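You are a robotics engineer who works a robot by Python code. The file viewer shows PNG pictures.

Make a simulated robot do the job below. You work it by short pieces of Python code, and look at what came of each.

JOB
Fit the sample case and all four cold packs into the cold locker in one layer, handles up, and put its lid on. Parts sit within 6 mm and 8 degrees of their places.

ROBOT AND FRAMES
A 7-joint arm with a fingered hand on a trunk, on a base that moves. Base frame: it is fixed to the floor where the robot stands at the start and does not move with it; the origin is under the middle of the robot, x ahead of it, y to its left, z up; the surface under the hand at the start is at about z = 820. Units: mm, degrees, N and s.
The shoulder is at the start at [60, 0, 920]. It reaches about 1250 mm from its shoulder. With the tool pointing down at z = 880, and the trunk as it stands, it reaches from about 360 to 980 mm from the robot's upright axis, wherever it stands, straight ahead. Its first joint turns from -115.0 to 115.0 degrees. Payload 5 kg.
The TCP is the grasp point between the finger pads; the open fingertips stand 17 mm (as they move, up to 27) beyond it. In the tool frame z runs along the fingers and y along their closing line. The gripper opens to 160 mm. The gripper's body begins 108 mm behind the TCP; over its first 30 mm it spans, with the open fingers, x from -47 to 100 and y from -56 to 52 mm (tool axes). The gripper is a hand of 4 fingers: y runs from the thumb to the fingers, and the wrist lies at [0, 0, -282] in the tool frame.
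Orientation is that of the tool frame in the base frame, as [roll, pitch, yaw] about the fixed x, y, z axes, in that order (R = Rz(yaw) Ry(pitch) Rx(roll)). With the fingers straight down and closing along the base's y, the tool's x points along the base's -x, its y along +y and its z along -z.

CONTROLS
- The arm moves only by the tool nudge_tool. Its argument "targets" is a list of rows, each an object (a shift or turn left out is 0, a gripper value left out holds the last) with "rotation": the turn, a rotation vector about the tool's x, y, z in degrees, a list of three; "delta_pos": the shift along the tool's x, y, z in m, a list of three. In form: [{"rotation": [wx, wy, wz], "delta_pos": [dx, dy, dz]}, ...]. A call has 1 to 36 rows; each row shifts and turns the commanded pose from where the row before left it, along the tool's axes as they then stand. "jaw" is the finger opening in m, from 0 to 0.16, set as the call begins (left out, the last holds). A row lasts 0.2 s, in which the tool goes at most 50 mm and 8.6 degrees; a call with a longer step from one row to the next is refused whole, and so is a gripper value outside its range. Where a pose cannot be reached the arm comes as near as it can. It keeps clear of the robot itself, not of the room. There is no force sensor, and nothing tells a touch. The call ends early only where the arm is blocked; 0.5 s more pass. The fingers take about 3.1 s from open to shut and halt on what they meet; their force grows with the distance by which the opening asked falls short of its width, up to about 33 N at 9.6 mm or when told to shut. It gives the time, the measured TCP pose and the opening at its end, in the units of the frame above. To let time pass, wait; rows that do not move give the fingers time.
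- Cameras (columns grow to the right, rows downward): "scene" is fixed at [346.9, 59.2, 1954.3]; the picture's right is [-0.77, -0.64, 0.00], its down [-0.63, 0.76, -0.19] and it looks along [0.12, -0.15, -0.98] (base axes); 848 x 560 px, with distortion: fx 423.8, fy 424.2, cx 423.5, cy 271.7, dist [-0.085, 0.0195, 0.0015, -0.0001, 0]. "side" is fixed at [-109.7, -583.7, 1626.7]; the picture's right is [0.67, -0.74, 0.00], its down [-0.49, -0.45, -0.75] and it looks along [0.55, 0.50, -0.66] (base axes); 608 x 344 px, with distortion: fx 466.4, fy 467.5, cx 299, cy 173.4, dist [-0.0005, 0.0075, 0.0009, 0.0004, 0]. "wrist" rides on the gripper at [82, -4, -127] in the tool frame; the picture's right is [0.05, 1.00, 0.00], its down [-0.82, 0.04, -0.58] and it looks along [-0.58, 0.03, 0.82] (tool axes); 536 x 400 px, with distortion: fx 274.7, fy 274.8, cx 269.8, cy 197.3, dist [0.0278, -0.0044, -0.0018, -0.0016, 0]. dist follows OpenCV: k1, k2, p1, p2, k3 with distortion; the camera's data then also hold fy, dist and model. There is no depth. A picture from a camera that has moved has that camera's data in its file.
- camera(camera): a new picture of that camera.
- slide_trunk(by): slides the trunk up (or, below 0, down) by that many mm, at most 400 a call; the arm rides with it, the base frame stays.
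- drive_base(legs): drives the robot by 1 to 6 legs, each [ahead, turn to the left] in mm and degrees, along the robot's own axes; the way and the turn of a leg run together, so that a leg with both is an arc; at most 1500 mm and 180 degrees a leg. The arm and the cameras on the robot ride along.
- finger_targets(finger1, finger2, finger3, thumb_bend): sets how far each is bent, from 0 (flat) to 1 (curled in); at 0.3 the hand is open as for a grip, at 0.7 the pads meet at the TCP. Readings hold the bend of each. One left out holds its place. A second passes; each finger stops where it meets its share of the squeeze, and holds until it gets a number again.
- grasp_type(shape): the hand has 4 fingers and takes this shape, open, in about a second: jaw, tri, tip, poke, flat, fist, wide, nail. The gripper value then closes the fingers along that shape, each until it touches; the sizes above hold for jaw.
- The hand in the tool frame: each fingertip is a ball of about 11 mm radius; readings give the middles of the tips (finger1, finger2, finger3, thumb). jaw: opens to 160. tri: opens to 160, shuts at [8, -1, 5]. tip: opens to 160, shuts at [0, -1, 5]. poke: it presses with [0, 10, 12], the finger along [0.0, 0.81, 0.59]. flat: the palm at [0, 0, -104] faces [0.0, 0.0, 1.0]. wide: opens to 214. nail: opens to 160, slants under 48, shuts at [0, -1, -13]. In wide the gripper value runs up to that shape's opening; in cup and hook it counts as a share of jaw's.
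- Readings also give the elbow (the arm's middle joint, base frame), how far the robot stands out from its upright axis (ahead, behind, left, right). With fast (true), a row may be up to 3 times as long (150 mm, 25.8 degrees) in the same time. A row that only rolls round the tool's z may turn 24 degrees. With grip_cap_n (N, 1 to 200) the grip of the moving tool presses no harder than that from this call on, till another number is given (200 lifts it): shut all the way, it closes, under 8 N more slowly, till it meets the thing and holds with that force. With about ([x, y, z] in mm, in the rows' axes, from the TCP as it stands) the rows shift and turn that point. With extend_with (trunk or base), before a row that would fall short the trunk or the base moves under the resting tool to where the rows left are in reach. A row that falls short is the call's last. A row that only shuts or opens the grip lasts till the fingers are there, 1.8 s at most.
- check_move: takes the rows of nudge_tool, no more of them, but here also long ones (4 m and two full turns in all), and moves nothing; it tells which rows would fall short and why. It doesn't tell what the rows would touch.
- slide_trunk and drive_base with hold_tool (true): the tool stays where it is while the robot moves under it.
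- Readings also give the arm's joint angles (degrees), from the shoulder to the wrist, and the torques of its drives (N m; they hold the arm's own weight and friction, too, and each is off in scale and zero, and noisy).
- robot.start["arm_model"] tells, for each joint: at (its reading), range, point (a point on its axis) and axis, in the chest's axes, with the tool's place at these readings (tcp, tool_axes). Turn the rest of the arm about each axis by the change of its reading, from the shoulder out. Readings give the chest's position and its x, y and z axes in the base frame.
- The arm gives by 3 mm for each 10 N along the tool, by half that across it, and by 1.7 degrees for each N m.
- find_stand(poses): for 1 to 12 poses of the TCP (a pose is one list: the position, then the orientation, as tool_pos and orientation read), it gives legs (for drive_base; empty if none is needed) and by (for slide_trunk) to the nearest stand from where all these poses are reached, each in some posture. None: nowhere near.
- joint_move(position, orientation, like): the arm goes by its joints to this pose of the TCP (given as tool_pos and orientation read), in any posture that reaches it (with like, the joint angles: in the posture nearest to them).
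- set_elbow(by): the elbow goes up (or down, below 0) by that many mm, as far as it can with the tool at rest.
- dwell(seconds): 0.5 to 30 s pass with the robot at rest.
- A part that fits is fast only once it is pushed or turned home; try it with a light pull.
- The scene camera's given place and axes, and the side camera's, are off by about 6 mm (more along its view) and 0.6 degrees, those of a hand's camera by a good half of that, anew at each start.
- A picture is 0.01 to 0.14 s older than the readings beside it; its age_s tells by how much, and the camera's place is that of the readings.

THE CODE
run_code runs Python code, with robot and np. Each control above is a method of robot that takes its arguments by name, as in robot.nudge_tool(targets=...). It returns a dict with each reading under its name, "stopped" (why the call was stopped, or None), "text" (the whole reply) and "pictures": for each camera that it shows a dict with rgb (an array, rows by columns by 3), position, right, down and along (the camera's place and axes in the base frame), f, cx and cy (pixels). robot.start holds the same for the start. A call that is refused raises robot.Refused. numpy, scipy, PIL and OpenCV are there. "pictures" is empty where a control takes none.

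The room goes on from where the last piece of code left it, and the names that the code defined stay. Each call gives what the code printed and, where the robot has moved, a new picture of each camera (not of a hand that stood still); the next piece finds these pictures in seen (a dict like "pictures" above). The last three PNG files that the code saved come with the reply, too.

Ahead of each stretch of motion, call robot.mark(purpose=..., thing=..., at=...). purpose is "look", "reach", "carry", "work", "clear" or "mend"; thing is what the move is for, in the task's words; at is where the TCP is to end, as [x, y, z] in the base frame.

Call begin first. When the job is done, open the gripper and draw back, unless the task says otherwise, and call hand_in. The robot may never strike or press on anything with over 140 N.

Request:
begin()

```text
The code runs in /workdir/runs/start0.
time: 0.0
tool_pos: [619.7, -150.6, 1147.9]
orientation: [-180.0, 0.0, 179.9]
opening: 160.3
shape: jaw
bend: [0.3, 0.3, 0.3, 0.3]
fingertips: [[29.6, 89.5, 6.7], [0.1, 90.5, 6.9], [-29.5, 89.7, 6.8], [-0.3, -92.5, 3.9]]
joint angles: [19.3, 8.7, 5.0, 84.3, -0.8, 87.1, -104.3]
joint torques: [-0.77, -20.94, -0.24, -16.03, 0.05, 0.02, 0.06]
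elbow: [171.2, -34.1, 1406.7]
trunk travel left (down, up): [-275.0, 715.0]
robot x, y, heading: [1.2, 0.4, -0.3]
stands out: [671.0, 310.0, 350.0, 350.0]
chest position: [0.7, -0.2, 923.9]
chest axes: [[1.0, 0.0, -0.0001], [0.0, 1.0, 0.0], [0.0001, 0.0, 1.0]]
at 0 s; pictures: scene, wrist, side
```

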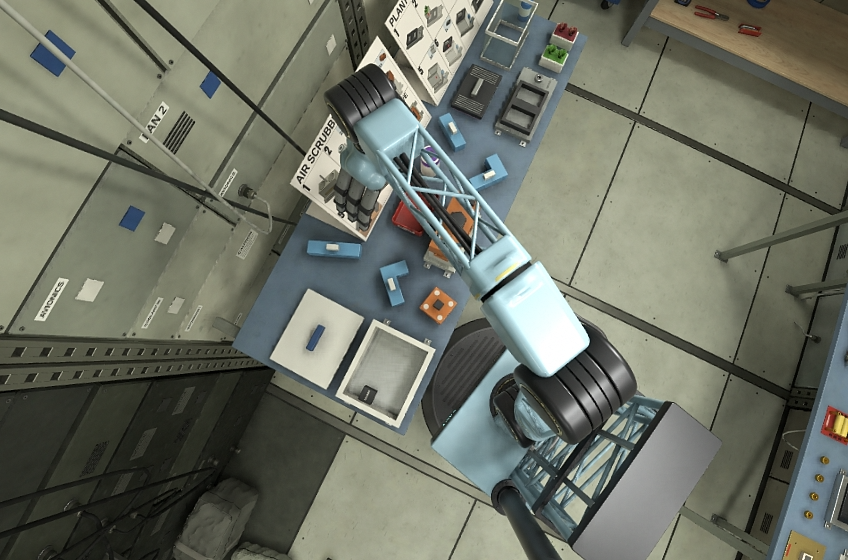

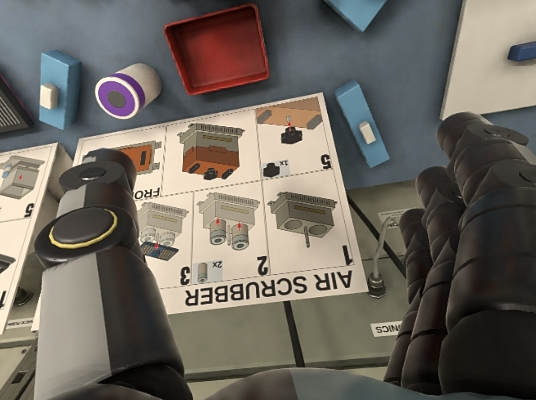

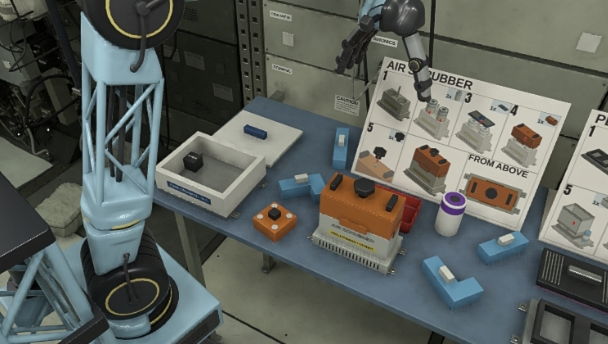

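```python
import cv2, json
from PIL import Image
S=robot.start
print([k for k in S.keys()])
for k,p in S['pictures'].items():
    print(k,{a:(b if a!='rgb' else b.shape) for a,b in p.items()})
print(S['arm_model'])
def crop(p,x0,y0,x1,y1,s,name):
    im=Image.fromarray(p['rgb'][y0:y1,x0:x1]).resize(((x1-x0)*s,(y1-y0)*s),Image.BICUBIC)
    im.save(name)
P0=S['pictures']
crop(P0['scene'],260,220,470,440,5,'a.png')
crop(P0['side'],140,100,380,260,5,'b.png')
crop(P0['scene'],400,60,570,230,6,'c.png')
```

```text
['stopped', 'text', 'time', 'tool_pos', 'orientation', 'opening', 'shape', 'bend', 'fingertips', 'joint angles', 'joint torques', 'elbow', 'trunk travel left (down, up)', 'robot x, y, heading', 'stands out', 'chest position', 'chest axes', 'pictures', 'arm_model']
scene {'position': array([ 346.9,   59.2, 1954.3]), 'right': array([-0.7709, -0.6369,  0.    ]), 'down': array([-0.6255,  0.7571, -0.1884]), 'along': array([ 0.12  , -0.1453, -0.9821]), 'f': 423.8, 'cx': 423.5, 'cy': 271.7, 'fy': 424.2, 'dist': array([-0.085 ,  0.0195,  0.0015, -0.0001,  0.    ]), 'model': 'radial', 'age_s': 0.084, 'rgb': (560, 848, 3)}
wrist {'position': array([ 539. , -154.5, 1276. ]), 'right': array([-5.210e-02,  9.987e-01,  7.000e-04]), 'down': array([0.8156, 0.0422, 0.577 ]), 'along': array([ 0.5762,  0.0307, -0.8167]), 'f': 274.7, 'cx': 269.8, 'cy': 197.3, 'fy': 274.8, 'dist': array([ 0.0278, -0.0044, -0.0018, -0.0016,  0.    ]), 'model': 'radial', 'age_s': 0.03, 'rgb': (400, 536, 3)}
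side {'position': array([-109.7, -583.7, 1626.7]), 'right': array([ 0.672 , -0.7405,  0.    ]), 'down': array([-0.4923, -0.4467, -0.747 ]), 'along': array([ 0.5532,  0.502 , -0.6648]), 'f': 466.4, 'cx': 299.0, 'cy': 173.4, 'fy': 467.5, 'dist': array([-0.0005,  0.0075,  0.0009,  0.0004,  0.    ]), 'model': 'radial', 'age_s': 0.104, 'rgb': (344, 608, 3)}
{'at': [19.34, 8.69, 5.03, 84.27, -0.75, 87.08, -104.32], 'range': [[-112.0, 112.0], [-18.0, 155.0], [-147.0, 147.0], [2.0, 147.0], [-164.0, 164.0], [-115.0, 115.0], [-172.0, 172.0]], 'point': [[59.9, 0.0, -103.9], [59.9, 0.0, -3.9], [81.3, -7.5, 144.1], [172.4, -35.5, 483.1], [317.1, -73.0, 518.7], [620.3, -150.5, 502.7], [620.3, -150.5, 432.7]], 'axis': [[0.0001, 0.0, -1.0], [0.3312, 0.9436, 0.0], [0.1425, -0.05, 0.9885], [0.2481, 0.9686, 0.0133], [0.9676, -0.2471, -0.051], [0.2475, 0.9689, 0.0002], [0.0, 0.0002, -1.0]], 'slides': [False, False, False, False, False, False, False], 'tcp': [620.3, -150.4, 221.0], 'tool_axes': [[-1.0, 0.0001, 0.0], [0.0001, 1.0, 0.0002], [0.0, 0.0002, -1.0]]}
at 0 s; pictures: a.png, b.png, c.png
```

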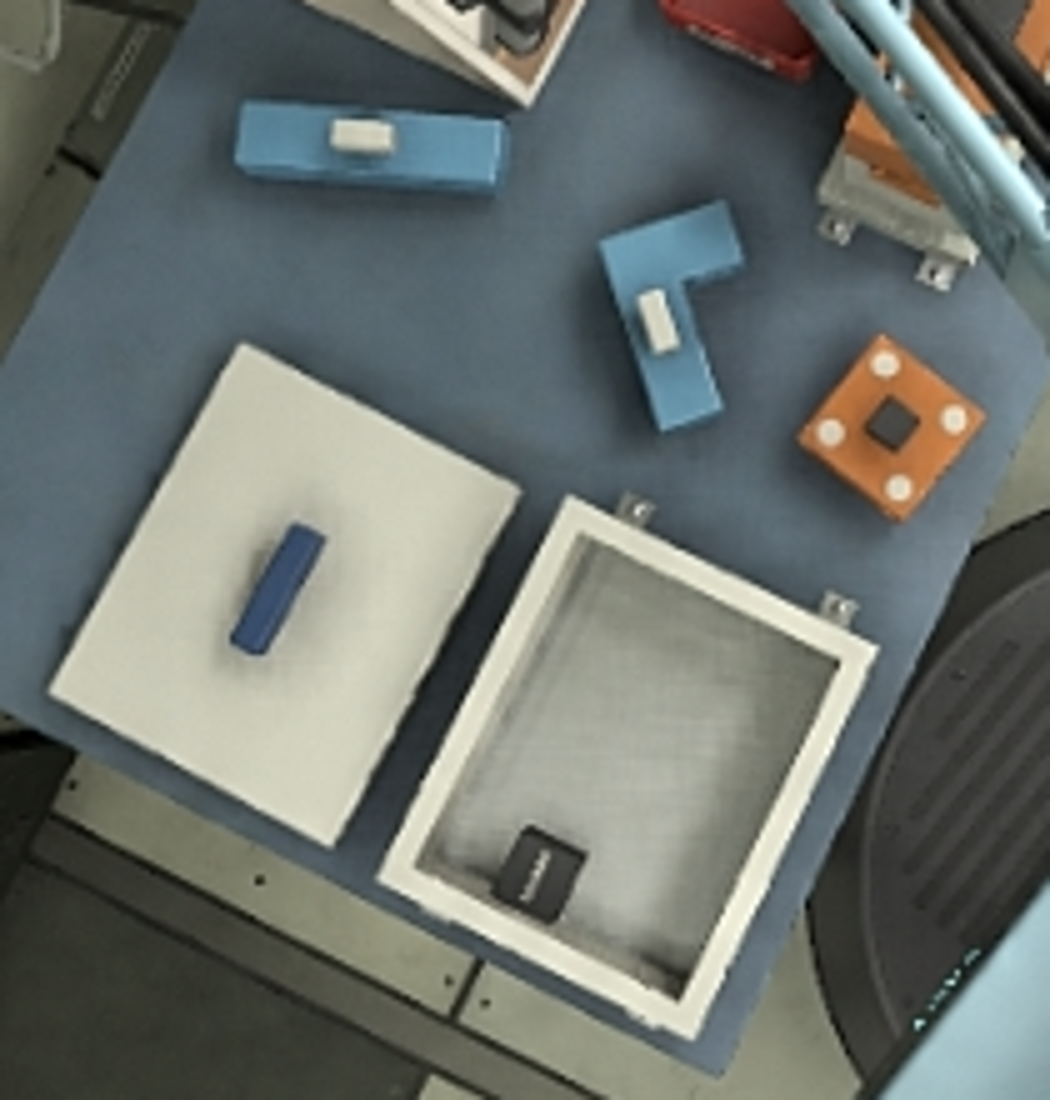

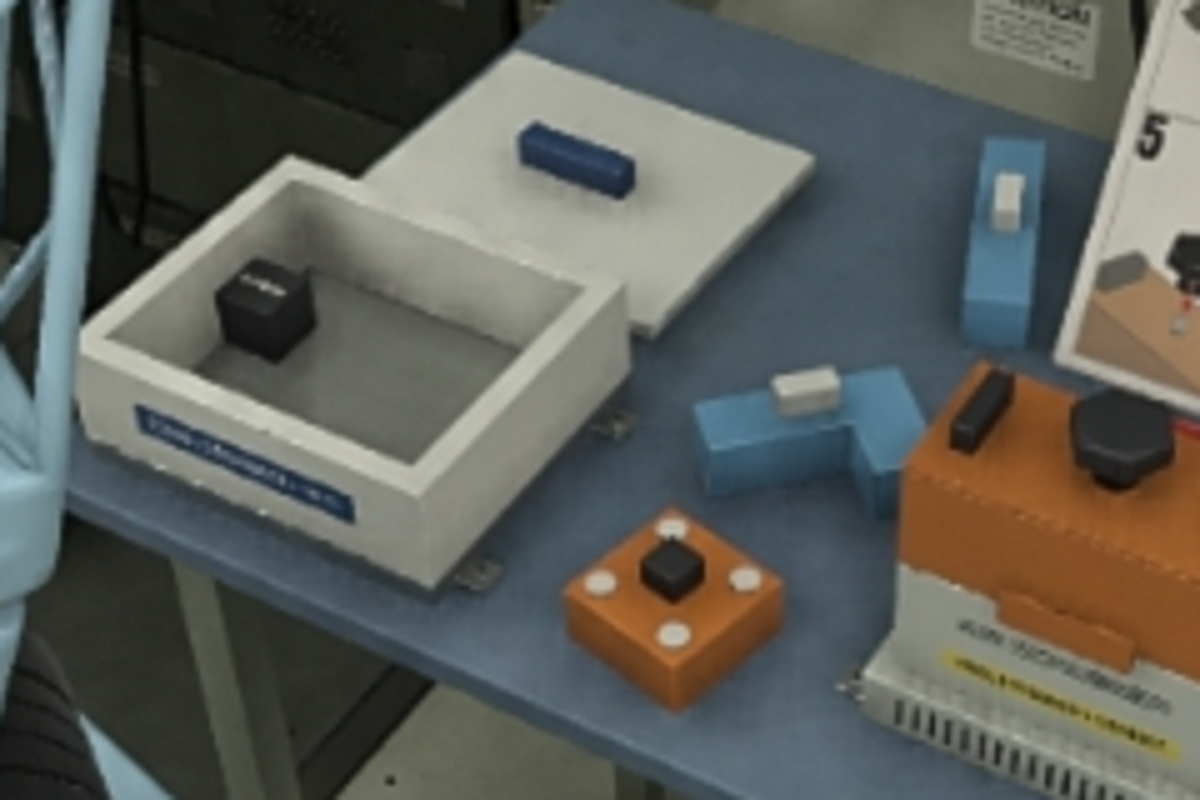

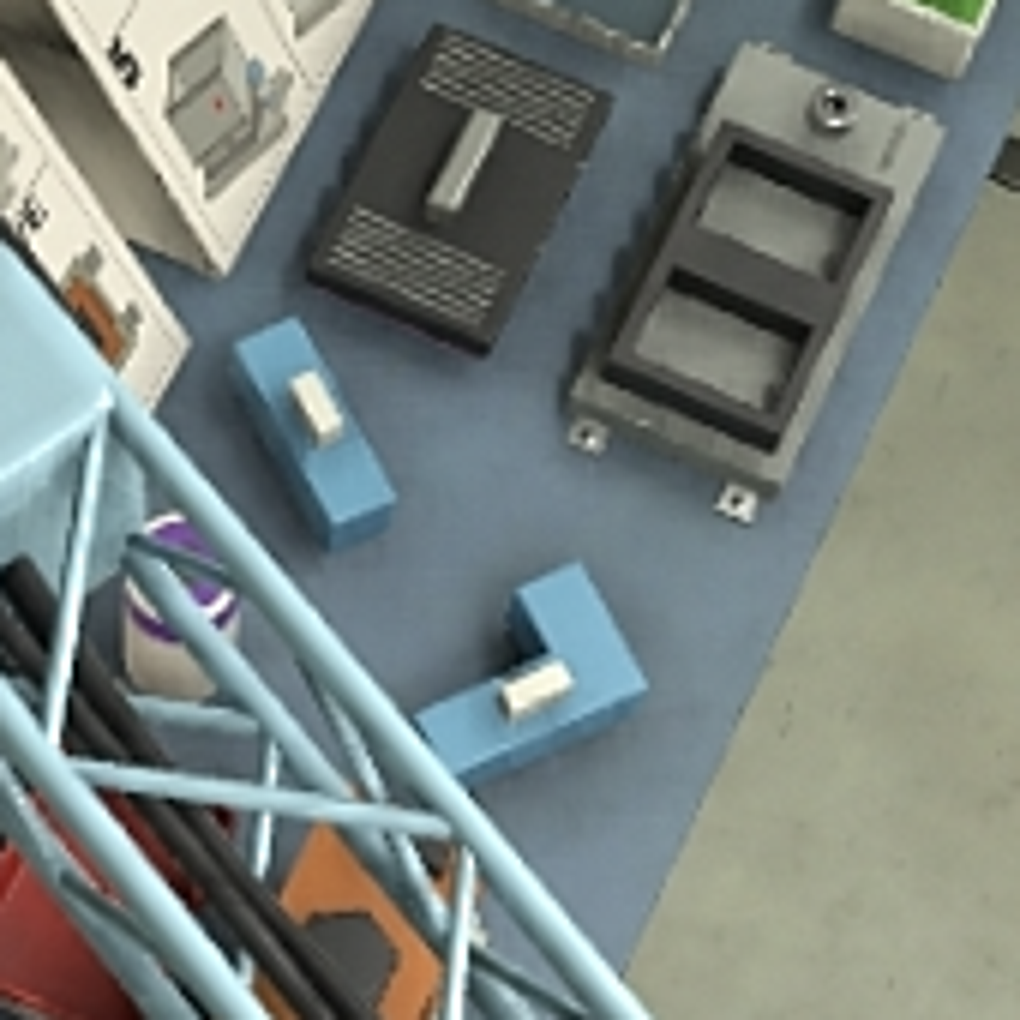

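```python
from scipy.spatial.transform import Rotation as Rot
from scipy.optimize import least_squares
np.set_printoptions(precision=1,suppress=True,linewidth=160)
def Kd(p):
    return np.array([[p['f'],0,p['cx']],[0,p.get('fy',p['f']),p['cy']],[0,0,1.]]),np.array(p['dist'],float)
def Rc(p):
    M=np.array([p['right'],p['down'],p['along']],float)
    U,_,Vt=np.linalg.svd(M); return U@Vt
def proj(p,X):
    X=np.atleast_2d(np.array(X,float)); K,d=Kd(p)
    c=(X-p['position'])@Rc(p).T
    x=c[:,0]/c[:,2]; y=c[:,1]/c[:,2]; r2=x*x+y*y
    k=1+d[0]*r2+d[1]*r2**2+d[4]*r2**3
    xd=x*k+2*d[2]*x*y+d[3]*(r2+2*x*x); yd=y*k+d[2]*(r2+2*y*y)+2*d[3]*x*y
    return np.stack([K[0,0]*xd+K[0,2],K[1,1]*yd+K[1,2]],1)
def ray(p,uv):
    K,d=Kd(p)
    n=cv2.undistortPointsIter(np.array(uv,float).reshape(-1,1,2),K,d,None,None,(3,50,1e-9)).reshape(-1,2)
    v=np.c_[n,np.ones(len(n))]@Rc(p)
    return v/np.linalg.norm(v,axis=1,keepdims=True)
def onz(p,uv,z):
    v=ray(p,uv); t=(z-p['position'][2])/v[:,2]
    return p['position']+v*t[:,None]
def tri(obs):
    A=np.zeros((3,3));b=np.zeros(3)
    for p,uv in obs:
        v=ray(p,uv)[0]; M=np.eye(3)-np.outer(v,v); A+=M; b+=M@p['position']
    X=np.linalg.solve(A,b)
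    return X,[proj(p,X)[0]-np.array(uv) for p,uv in obs]
def un(pt,x0,y0,s): return ((pt[0]+.5)/s-.5+x0,(pt[1]+.5)/s-.5+y0)
A=lambda *pt: un(pt,260,220,5)
B=lambda *pt: un(pt,140,100,5)
C=lambda *pt: un(pt,400,60,6)
sc,sd=P0['scene'],P0['side']
pairs={'lk_farL':(A(380,878),B(291,154)),'lk_farR':(A(568,494),B(625,281)),'lk_nearR':(A(879,650),B(418,494)),'lk_nearL':(A(695,1039),B(78,336)),
'lid_farL':(A(49,692),B(521,50)),'lid_farR':(A(243,343),B(817,157)),'lid_nearR':(A(522,490),B(652,327)),
'case1':(A(797,437),B(673,506)),'case2':(A(882,334),B(785,585)),'case3':(A(987,415),B(677,668)),'case4':(A(901,521),B(565,588)),
'caseknob':(A(893,423),B(672,560)),'logger':(A(541,875),B(262,283)),
'L1h':(A(658,320),B(805,378)),'L1a':(A(662,432),B(694,406)),'L1b':(A(599,245),B(897,367)),
'I4h':(A(362,133),B(1009,189)),'I4a':(A(243,101),B(1047,140)),'I4b':(A(234,160),B(984,138)),'lidh':(A(279,588),B(577,147))}
for k,(a,b) in pairs.items():
    X,e=tri([(sc,a),(sd,b)]); print(k,X,e)
def ortho(p,x0,x1,y0,y1,z,res=0.5):
    # image up = +x, image right = -y
    xs=np.arange(x1,x0,-res); ys=np.arange(y1,y0,-res)
    Y,X=np.meshgrid(ys,xs)
    uv=proj(p,np.c_[X.ravel(),Y.ravel(),np.full(X.size,z)]).astype(np.float32)
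    return cv2.remap(p['rgb'],uv[:,0].reshape(X.shape),uv[:,1].reshape(X.shape),cv2.INTER_CUBIC)
Image.fromarray(ortho(sc,150,900,-700,600,855,1.0)).save('a.png')
```

```text
lk_farL [444.6 274.6 898.9] [array([0.2, 0.8]), array([ 0.8, -0.1])]
lk_farR [495.3  75.9 892.5] [array([0.3, 1.3]), array([ 1.3, -0.3])]
lk_nearR [326.8  36.2 894.7] [array([0.4, 1.3]), array([ 1.4, -0.2])]
lk_nearL [280.9 232.3 902.3] [array([-0. , -0.1]), array([-0.1,  0. ])]
lid_farL [647.8 327.6 838.5] [array([0., 0.]), array([ 0., -0.])]
lid_farR [692.4 126.6 835. ] [array([0.1, 0.6]), array([ 0.6, -0.1])]
lid_nearR [524.1  90.2 835.9] [array([0.2, 0.9]), array([ 0.9, -0.2])]
case1 [428.1 -22.  851.5] [array([0.3, 1.4]), array([ 1.5, -0.3])]
case2 [428.6 -92.7 848.1] [array([0.3, 1.4]), array([ 1.6, -0.4])]
case3 [358.4 -93.7 851.8] [array([0.4, 1.6]), array([ 1.9, -0.4])]
case4 [358.3 -22.6 851.3] [array([0.4, 1.5]), array([ 1.8, -0.3])]
caseknob [392.9 -57.5 867.4] [array([0.4, 1.6]), array([ 1.9, -0.4])]
logger [385.5 227.6 873.9] [array([0.3, 1.2]), array([ 1.3, -0.1])]
L1h [521.1 -21.4 870. ] [array([0.3, 1.4]), array([ 1.5, -0.3])]
L1a [484.9  20.4 850.1] [array([0.2, 1.1]), array([ 1.2, -0.2])]
L1b [575.4 -34.  848.9] [array([0.2, 1.2]), array([ 1.2, -0.3])]
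I4h [708.6   1.7 867.4] [array([0.2, 1. ]), array([ 1. , -0.3])]
I4a [777.5  28.3 849.3] [array([0.1, 0.8]), array([ 0.7, -0.2])]
I4b [758.4  56.6 847.7] [array([0.2, 1.3]), array([ 1.2, -0.4])]
lidh [583.9 207.4 861. ] [array([0.2, 0.8]), array([ 0.7, -0.1])]
at 0 s; pictures: a.png
```

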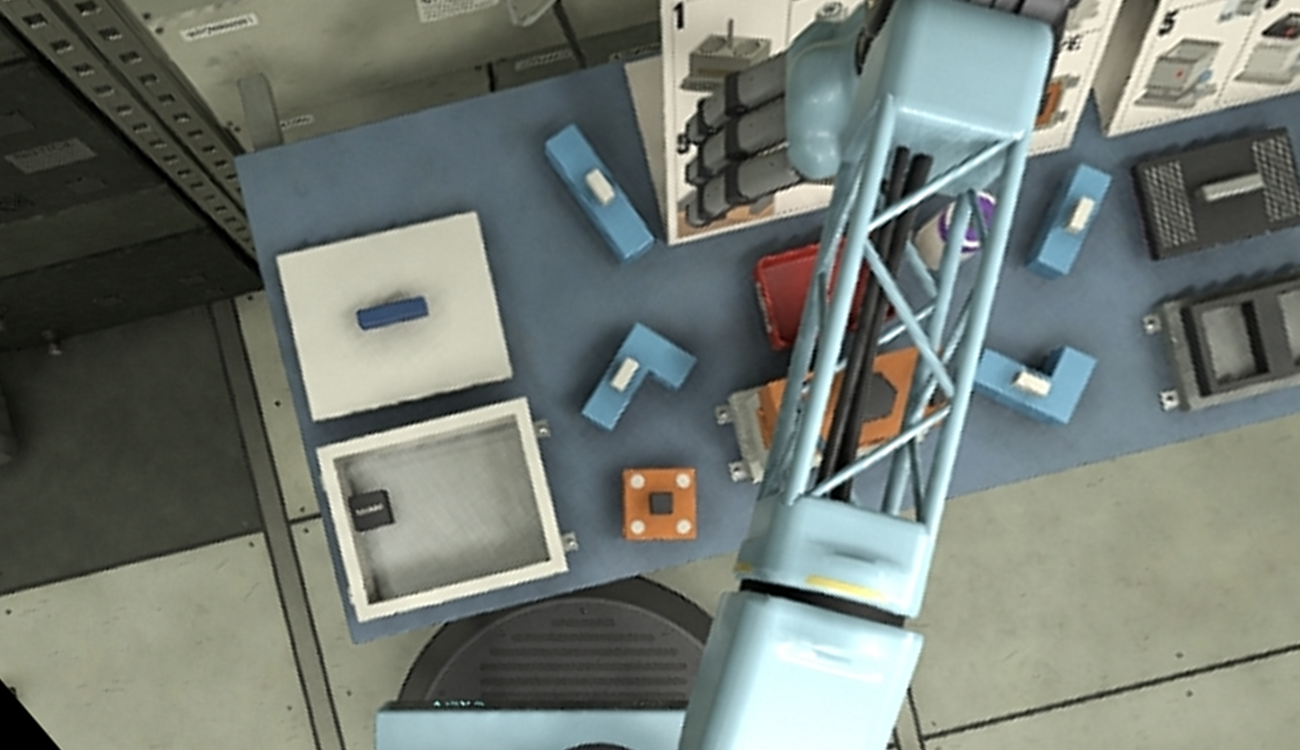

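```python
crop(sd,400,215,550,320,8,'a.png')
crop(P0['wrist'],0,0,536,260,3,'b.png')
shapes={'O':[(0,0),(0,1),(1,0),(1,1)],'A':[(0,0),(0,1),(0,2),(0,3)],'B':[(0,0),(0,1),(0,2)],
 'J':[(0,0),(0,1),(1,0),(2,0)],'L':[(0,0),(0,1),(1,1),(2,1)]}
def rots(c):
    out=[]
    for i in range(4):
        c=[(b,-a) for a,b in c]; m=(min(a for a,b in c),min(b for a,b in c))
        s=sorted((a-m[0],b-m[1]) for a,b in c)
        if s not in out: out.append(s)
    return out
def solve(g,left,res):
    e=[(r,c) for r in range(4) for c in range(5) if g[r][c]=='.']
    if not e: res.append('\n'.join(''.join(r) for r in g)); return
    r0,c0=e[0]
    for k in left:
        for s in rots(shapes[k]):
            cells=[(r0+a-s[0][0],c0+b-s[0][1]) for a,b in s]
            if all(x in e for x in cells):
                for a,b in cells: g[a][b]=k
                solve(g,[x for x in left if x!=k],res)
                for a,b in cells: g[a][b]='.'
g=[['.']*5 for _ in range(4)]; g[1][0]='#'; res=[]
solve(g,list(shapes),res)
print(len(res)); print('\n\n'.join(res))
```

```text
1
AAAAB
#OOLB
JOOLB
JJJLL
at 0 s; pictures: a.png, b.png
```

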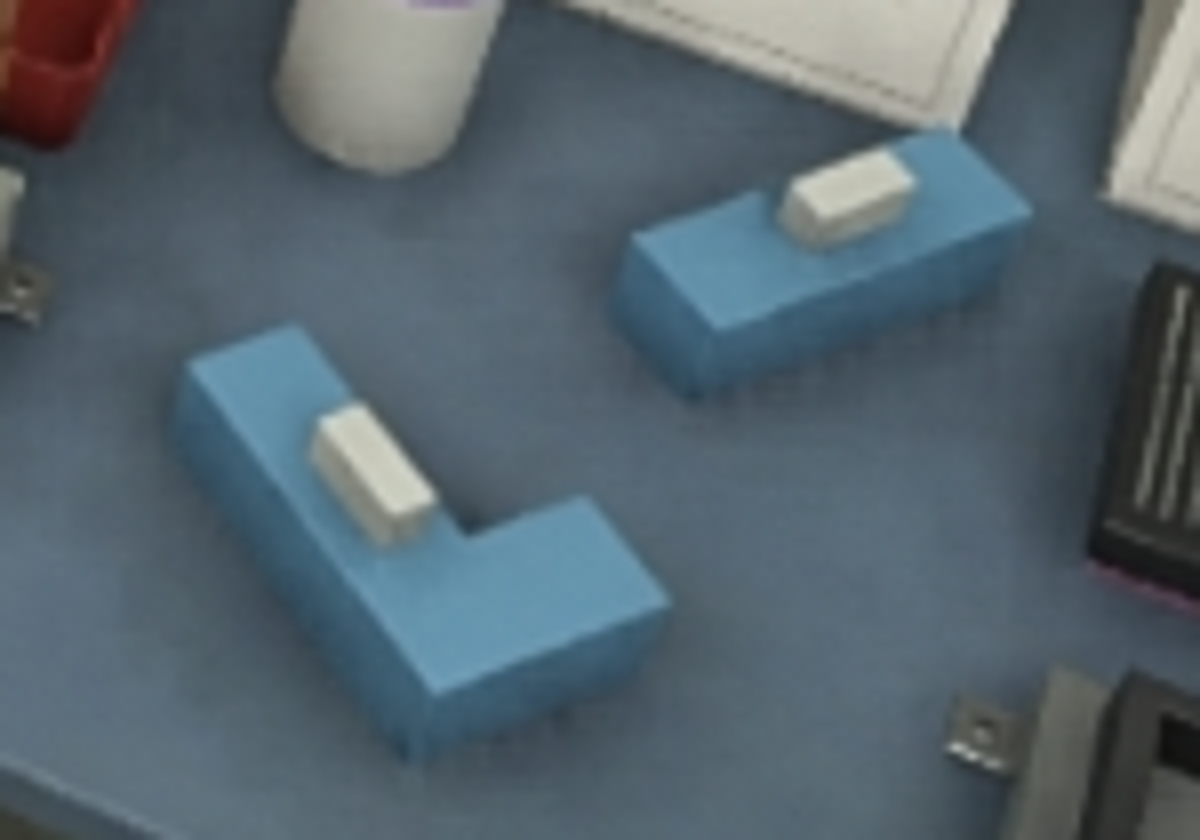

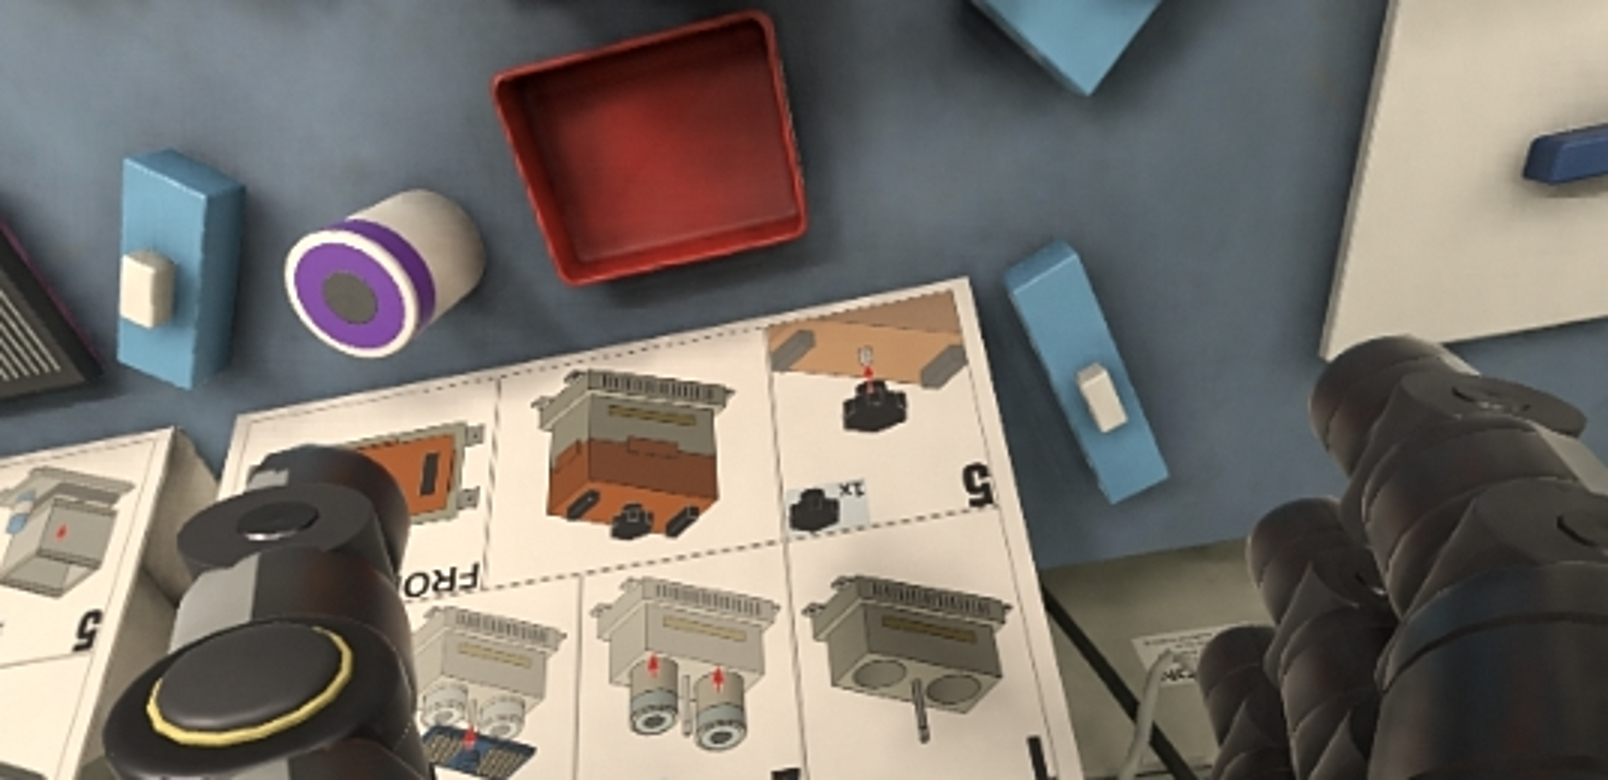

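```python
src=r'''
import numpy as np, cv2
from scipy.ndimage import map_coordinates, gaussian_filter
from PIL import Image, ImageDraw
def prism_edges(poly,z0,z1,bottom=True):
    E=[];n=len(poly)
    for i in range(n):
        a=poly[i];b=poly[(i+1)%n]
        E.append(((a[0],a[1],z1),(b[0],b[1],z1),'t'))
        if bottom: E.append(((a[0],a[1],z0),(b[0],b[1],z0),'b'))
        E.append(((a[0],a[1],z0),(a[0],a[1],z1),'v'))
    return E
def rect(x0,x1,y0,y1): return [(x0,y0),(x1,y0),(x1,y1),(x0,y1)]
def geom(name,q):
    # local frame: origin under handle middle at piece bottom, x along the handle
    c=q['cell'];g=q['gap'];H=q['H'];w=(c-g)/2
    E=[];Bx=[]
    def box(x0,x1,y0,y1,z0,z1,edges=True,bottom=True,tag=''):
        Bx.append((x0,x1,y0,y1,z0,z1))
        if edges: E.extend([(a,b,t+tag) for a,b,t in prism_edges(rect(x0,x1,y0,y1),z0,z1,bottom)])
    if name in 'ABJL':
        box(-q['hl']/2,q['hl']/2,-q['hw']/2,q['hw']/2,H,H+q['hh'],tag='h')
    if name=='A': box(-1.5*c-w,1.5*c+w,-w,w,0,H)
    if name=='B': box(-c-w,c+w,-w,w,0,H)
    if name in 'JL':
        s=1 if name=='J' else -1   # +x from the corner to the free end
        poly=[(-c-w,-w*s),(c+w,-w*s),(c+w,w*s),(-c+w,w*s),(-c+w,(c+w)*s),(-c-w,(c+w)*s)]
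        E.extend(prism_edges(poly,0,H))
        box(-c-w,c+w,-w,w,0,H,False); box(-c-w,-c+w,min(0,(c+w)*s),max(0,(c+w)*s),0,H,False)
    if name=='O':
        box(-c/2-w,c/2+w,-c/2-w,c/2+w,0,q['HO']); k=q['kw']/2; box(-k,k,-k,k,q['HO'],q['HO']+q['kh'],tag='h')
    if name=='K':  # x = v (away from robot), y = u (left)
        a=q['Kv']/2;b=q['Ku']/2;t=q['Kt'];h=q['Kh'];f=q['Kf']
        E.extend(prism_edges(rect(-a-t,a+t,-b-t,b+t),0,h,False)); E.extend([(p,r,tt+'i') for p,r,tt in prism_edges(rect(-a,a,-b,b),f,h)])
        box(-a-t,-a,-b-t,b+t,0,h,False);box(a,a+t,-b-t,b+t,0,h,False);box(-a,a,-b-t,-b,0,h,False);box(-a,a,b,b+t,0,h,False)
        gw=q['Gw']/2; box(q['Gx']-gw,q['Gx']+gw,q['Gy']-gw,q['Gy']+gw,f,q['Gh'],tag='g')
    if name=='D':
        a=q['Dv']/2;b=q['Du']/2
        box(-a,a,-b,b,q['Dz0'],q['Dz1']); box(-q['Dhw']/2,q['Dhw']/2,-q['Dhl']/2,q['Dhl']/2,q['Dz1'],q['Dz1']+q['Dhh'],tag='h')
    return E,Bx
def rz(a):
    a=np.radians(a);return np.array([[np.cos(a),-np.sin(a),0],[np.sin(a),np.cos(a),0],[0,0,1]])
def occluded(Cam,X,objs):
    occ=np.zeros(len(X),bool)
    for (R,t,Bx) in objs:
        o=(Cam-t)@R; x=(X-t)@R; d=x-o; L=np.linalg.norm(d,axis=1)
        d=np.where(np.abs(d)<1e-9,1e-9,d)
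        for b in Bx:
            lo=np.array(b[0::2])+.15;hi=np.array(b[1::2])-.15
            t0=(lo-o)/d;t1=(hi-o)/d
            tn=np.minimum(t0,t1).max(1);tf=np.maximum(t0,t1).min(1)
            occ|=(tn<tf)&(tn<1-0.3/L)&(tf>0)
    return occ
'''
exec(src)
q=dict(cell=36.,gap=2.,H=30.,hl=30.,hw=14.,hh=18.,HO=30.,kw=20.,kh=18.,Kv=148.,Ku=184.,Kt=11.,Kh=76.,Kf=6.,Gw=32.,Gx=18.,Gy=72.,Gh=52.,
 Dv=170.,Du=206.,Dz0=6.,Dz1=16.,Dhw=16.,Dhl=66.,Dhh=24.,zt=820.)
for k,(a,b) in {'Bh':(C(315,400),un((851,180),400,215,8)),'Lh':(C(535,682),un((376,460),400,215,8)),'Lc':(C(650,685),un((432,693),400,215,8)),'Le':(C(579,561),un((671,603),400,215,8)),
  'B1':(C(398,497),un((720,330),400,215,8)),'B2':(C(295,315),un((1033,212),400,215,8))}.items():
    print(k,*tri([(sc,a),(sd,b)]))
print(onz(sd,[un((187,365),400,215,8)],846))
```

```text
Bh [ 681.9 -474.2  859.9] [array([0. , 2.3]), array([ 3. , -0.9])]
Lh [ 512.9 -425.8  861.5] [array([0.2, 2.5]), array([ 3.4, -1. ])]
Lc [ 473.1 -466.4  846. ] [array([0.2, 2.5]), array([ 3.5, -0.9])]
Le [ 537.9 -496.9  843. ] [array([0.1, 2.3]), array([ 3.3, -0.9])]
B1 [ 624.8 -467.9  843.7] [array([0.1, 2.1]), array([ 2.8, -0.8])]
B2 [ 723.9 -513.   841. ] [array([0. , 2.3]), array([ 3.1, -1. ])]
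[[ 512.6 -367.4  846. ]]
at 0 s; pictures: none, as the robot has not moved
```

```python
src2=r'''
def toolR(o): return Rot.from_euler('xyz',o,degrees=True).as_matrix()
views=[]
def addview(cam,p,rd=None,objs=None,mask=None,tag=''):
    # objs: {shape name: pose key}; pose keys beginning with 'h' ride in the hand
    v=dict(cam=cam,p=p,objs=dict(objs),mask=mask,id=len(views),tag=tag)
    im=p['rgb'].astype(float); v['im']=np.stack([gaussian_filter(im[...,i],0.6) for i in range(3)],-1)
    if rd is not None: v['tp']=np.array(rd['tool_pos'],float); v['tR']=toolR(rd['orientation'])
    views.append(v); return v
def camof(v,q):
    p=v['p'];c=v['cam'];R=Rc(p)
    d=np.array([q.get(c+'_t%d'%i,0.) for i in range(3)]);w=np.array([q.get(c+'_r%d'%i,0.) for i in range(3)])
    pos=np.array(p['position'],float)+d@R
    R2=Rot.from_rotvec(np.radians(w)).as_matrix().T@R
    if c=='wrist':
        k='v%d'%v['id']; dd=np.array([q.get(k+'_t%d'%i,0.) for i in range(3)]); ww=np.array([q.get(k+'_r%d'%i,0.) for i in range(3)])
        W=Rot.from_rotvec(np.radians(ww)).as_matrix()
        pos=v['tp']+dd+W@(pos-v['tp']); R2=R2@W.T
    o=dict(p);o.update(position=pos,right=R2[0],down=R2[1],along=R2[2]);return o
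def toolof(v,q):
    k='v%d'%v['id']; dd=np.array([q.get(k+'_t%d'%i,0.) for i in range(3)]); ww=np.array([q.get(k+'_r%d'%i,0.) for i in range(3)])
    return Rot.from_rotvec(np.radians(ww)).as_matrix()@v['tR'],v['tp']+dd
FLIP=np.diag([1.,-1,-1])
def poseof(key,q,v=None):
    R=rz(q[key+'_a'])@Rot.from_rotvec(np.radians([q.get(key+'_rx',0.),q.get(key+'_ry',0.),0])).as_matrix()
    t=np.array([q[key+'_x'],q[key+'_y'],q.get(key+'_z',0.)])
    if key[0]=='h':
        TR,tp=toolof(v,q); return TR@FLIP@R,tp+TR@FLIP@t
    t[2]+=q['zt']+(q['Kf'] if key[0]=='p' else 0)
    return R,t
def measure(v,q,rng=3.,step=5.,thr=4.):
    cam=camof(v,q);Hh,Ww=v['im'].shape[:2]
    G={n:geom(n,q) for n in v['objs']}; PO={n:poseof(k,q,v) for n,k in v['objs'].items()}
    occ=[(PO[n][0],PO[n][1],G[n][1]) for n in G]
    cand=[]
    for n in G:
        R,t=PO[n]
        for ei,(a,b,ty) in enumerate(G[n][0]):
            a=R@np.array(a)+t;b=R@np.array(b)+t
            if min((a-cam['position'])@cam['along'],(b-cam['position'])@cam['along'])<30: continue
            uv=proj(cam,[a,b]);L=np.linalg.norm(uv[1]-uv[0])
            if L<4 or L>3000: continue
            m=max(1,int((L-3)/step)); s=(np.arange(m)+.5)/m; mg=min(.3,max(1.5/L,1.5/np.linalg.norm(b-a))); s=mg+s*(1-2*mg)
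            X=a+s[:,None]*(b-a); ok=~occluded(cam['position'],X,occ)
            c3=(X-cam['position'])@Rc(cam).T; ok&=np.hypot(c3[:,0],c3[:,1])<1.35*c3[:,2]
            u=proj(cam,X);tg=proj(cam,X+(b-a)*1e-3)-u;tg/=np.linalg.norm(tg,axis=1,keepdims=True)
            for j in np.where(ok)[0]:
                if not(4<u[j,0]<Ww-5 and 4<u[j,1]<Hh-5): continue
                if v['mask'] is not None and v['mask'][int(u[j,1]),int(u[j,0])]: continue
                cand.append((n,ei,s[j],u[j],tg[j],ty,min(step,L/m*(1-2*mg))))
    out=[];v['cand']=cand
    if not cand: v['m']=[];return []
    U=np.array([c[3] for c in cand]);T=np.array([c[4] for c in cand]);ID=np.array([hash((c[0],c[1])) for c in cand])
    offs=np.arange(-rng-1,rng+1.01,.25)
    for i,(n,ei,s,u,tg,ty,ln) in enumerate(cand):
        if ty[0]=='b' : continue
        if (n,ty) in v.get('skip',()) or n in v.get('skip',()): continue
        nr=np.array([-tg[1],tg[0]]); dU=U-u
        near=(ID!=ID[i])&(np.abs(dU@tg)<step*.6)&(np.abs(dU@nr)<2.2)&(np.abs(T@tg)>.85)
        if near.any(): continue
        al=np.linspace(-ln/2,ln/2,5)
        pts=u+offs[:,None,None]*nr+al[None,:,None]*tg
        pr=np.stack([map_coordinates(v['im'][...,c],[pts[...,1],pts[...,0]],order=1,mode='nearest').mean(1) for c in range(3)],-1)
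        g=np.linalg.norm(pr[4:]-pr[:-4],axis=1);oo=offs[2:-2]; g=gaussian_filter(g,1.)
        pk=[j for j in range(1,len(g)-1) if g[j]>=g[j-1] and g[j]>g[j+1] and g[j]>thr]
        if not pk: continue
        j=max(pk,key=lambda j:g[j]*np.exp(-.5*(oo[j]/rng)**2*2))
        dl=.5*(g[j-1]-g[j+1])/(g[j-1]-2*g[j]+g[j+1])*.25
        out.append((n,ei,s,u+nr*(oo[j]+dl),nr,min(1.,g[j]/15.)))
    v['m']=out;return out
def pack(v):
    v['pk']={}
    for n in v['objs']:
        M=[m for m in v['m'] if m[0]==n]
        if M: v['pk'][n]=tuple(np.array([m[i] for m in M]) for i in range(1,6))
def vres(v,q,G):
    cam=camof(v,q);r=[]
    for n,(ei,s,u,nr,w) in v['pk'].items():
        R,t=poseof(v['objs'][n],q,v);E=G[n]
        X=E[ei,0]+s[:,None]*(E[ei,1]-E[ei,0])
        r.append(((proj(cam,X@R.T+t)-u)*nr).sum(1)*w)
    return np.concatenate(r) if r else np.zeros(0)
prior={}
for c,(a,b) in {'scene':(5,.5),'side':(5,.5),'wrist':(3,.35)}.items():
    for i in range(3): prior[c+'_t%d'%i]=(0,a*(1.5 if i==2 else .8));prior[c+'_r%d'%i]=(0,b)
def fit(q,vs,free,rngs=(3,2,1.5),sig=.5,verbose=True):
    free=list(dict.fromkeys(free))
    for k in free:
        q.setdefault(k,0.)
        if k[0]=='v' and k not in prior: prior[k]=(0,.4 if '_t' in k else .08)
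    for rng in rngs:
        for v in vs: measure(v,q,rng*(v.get('rs',1)));pack(v)
        names={n for v in vs for n in v['objs']}
        pk=[k for k in free if k in prior]
        def f(x):
            qq=dict(q);qq.update(zip(free,x))
            G={n:np.array([e[:2] for e in geom(n,qq)[0]],float) for n in names}
            r=np.concatenate([vres(v,qq,G) for v in vs])/sig
            r=np.sign(r)*np.sqrt(np.log1p(r*r))
            return np.r_[r,[(qq[k]-prior[k][0])/prior[k][1] for k in pk],(x-x0)*.01]
        x0=np.array([q[k] for k in free])
        s=least_squares(lambda d:f(x0+d),np.zeros(len(x0)),diff_step=None,max_nfev=12)
        q.update(zip(free,x0+s.x))
    sdv=np.sqrt(np.diag(np.linalg.inv(s.jac.T@s.jac)))
    if verbose:
        G={n:np.array([e[:2] for e in geom(n,q)[0]],float) for n in names}
        print('views',[(v['id'],v['cam'],len(v['m']),round(float(np.median(np.abs(vres(v,q,G)))),2) if v['m'] else None) for v in vs])
        print(', '.join('%s=%.2f(%.1f)'%(k,q[k],e) for k,e in zip(free,sdv) if k[0]!='v'))
def overlay(v,q,name,box=None,s=3):
    Hh,Ww=v['im'].shape[:2]; x0,y0,x1,y1=box or (0,0,Ww,Hh)
    im=Image.fromarray(v['p']['rgb'][y0:y1,x0:x1]).resize(((x1-x0)*s,(y1-y0)*s),Image.BICUBIC);D=ImageDraw.Draw(im)
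    measure(v,q,2*v.get('rs',1))
    f=lambda u:((u[0]-x0+.5)*s-.5,(u[1]-y0+.5)*s-.5)
    for c in v['cand']: D.line([f(c[3]-c[4]*c[6]*.35),f(c[3]+c[4]*c[6]*.35)],fill=(255,0,0))
    for m in v['m']:
        a=f(m[3]);D.ellipse([a[0]-1,a[1]-1,a[0]+1,a[1]+1],fill=(0,255,0))
    im.save(name)
def P3(k): return [k+'_x',k+'_y',k+'_a']
def P6(k): return P3(k)+[k+'_z',k+'_rx',k+'_ry']
def CAM(c): return [c+'_%s%d'%(a,i) for a in 'tr' for i in range(3)]
def polymask(p,polys):
    m=np.zeros(p['rgb'].shape[:2],np.uint8)
    for pl in polys: cv2.fillPoly(m,[np.array(pl,np.int32)],1)
    return m>0
'''
exec(src2)
def setp(k,x,y,a,**kw):
    q[k+'_x']=x;q[k+'_y']=y;q[k+'_a']=a
    for kk,vv in kw.items(): q[k+'_'+kk]=vv
setp('A0',708.6,1.7,33.7);setp('B0',681.9,-474.2,-22);setp('J0',521.1,-21.4,149);setp('L0',512.9,-425.8,67.6);setp('O0',393,-57.5,0)
setp('K0',387,155,13.6);setp('D0',585,208,12.5)
O0={n:n+'0' for n in 'ABJLOKD'}
v0=addview('scene',sc,S,O0,polymask(sc,[[(330,90),(390,70),(600,330),(540,380),(380,180)]]))
v1=addview('side',sd,S,O0,polymask(sd,[[(80,0),(165,0),(154,230),(80,230)],[(318,200),(335,168),(408,190),(400,270),(310,240)]]))
v2=addview('wrist',P0['wrist'],S,{n:n+'0' for n in 'ABJD'},polymask(P0['wrist'],[[(433,125),(460,108),(536,120),(536,400),(380,400),(412,170)]]))
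overlay(v0,q,'a.png',(260,90,540,440),4);overlay(v1,q,'b.png',(140,100,550,320),4);overlay(v2,q,'c.png',(0,0,536,200),3)
```

```text
at 0 s; pictures: a.png, b.png, c.png
```

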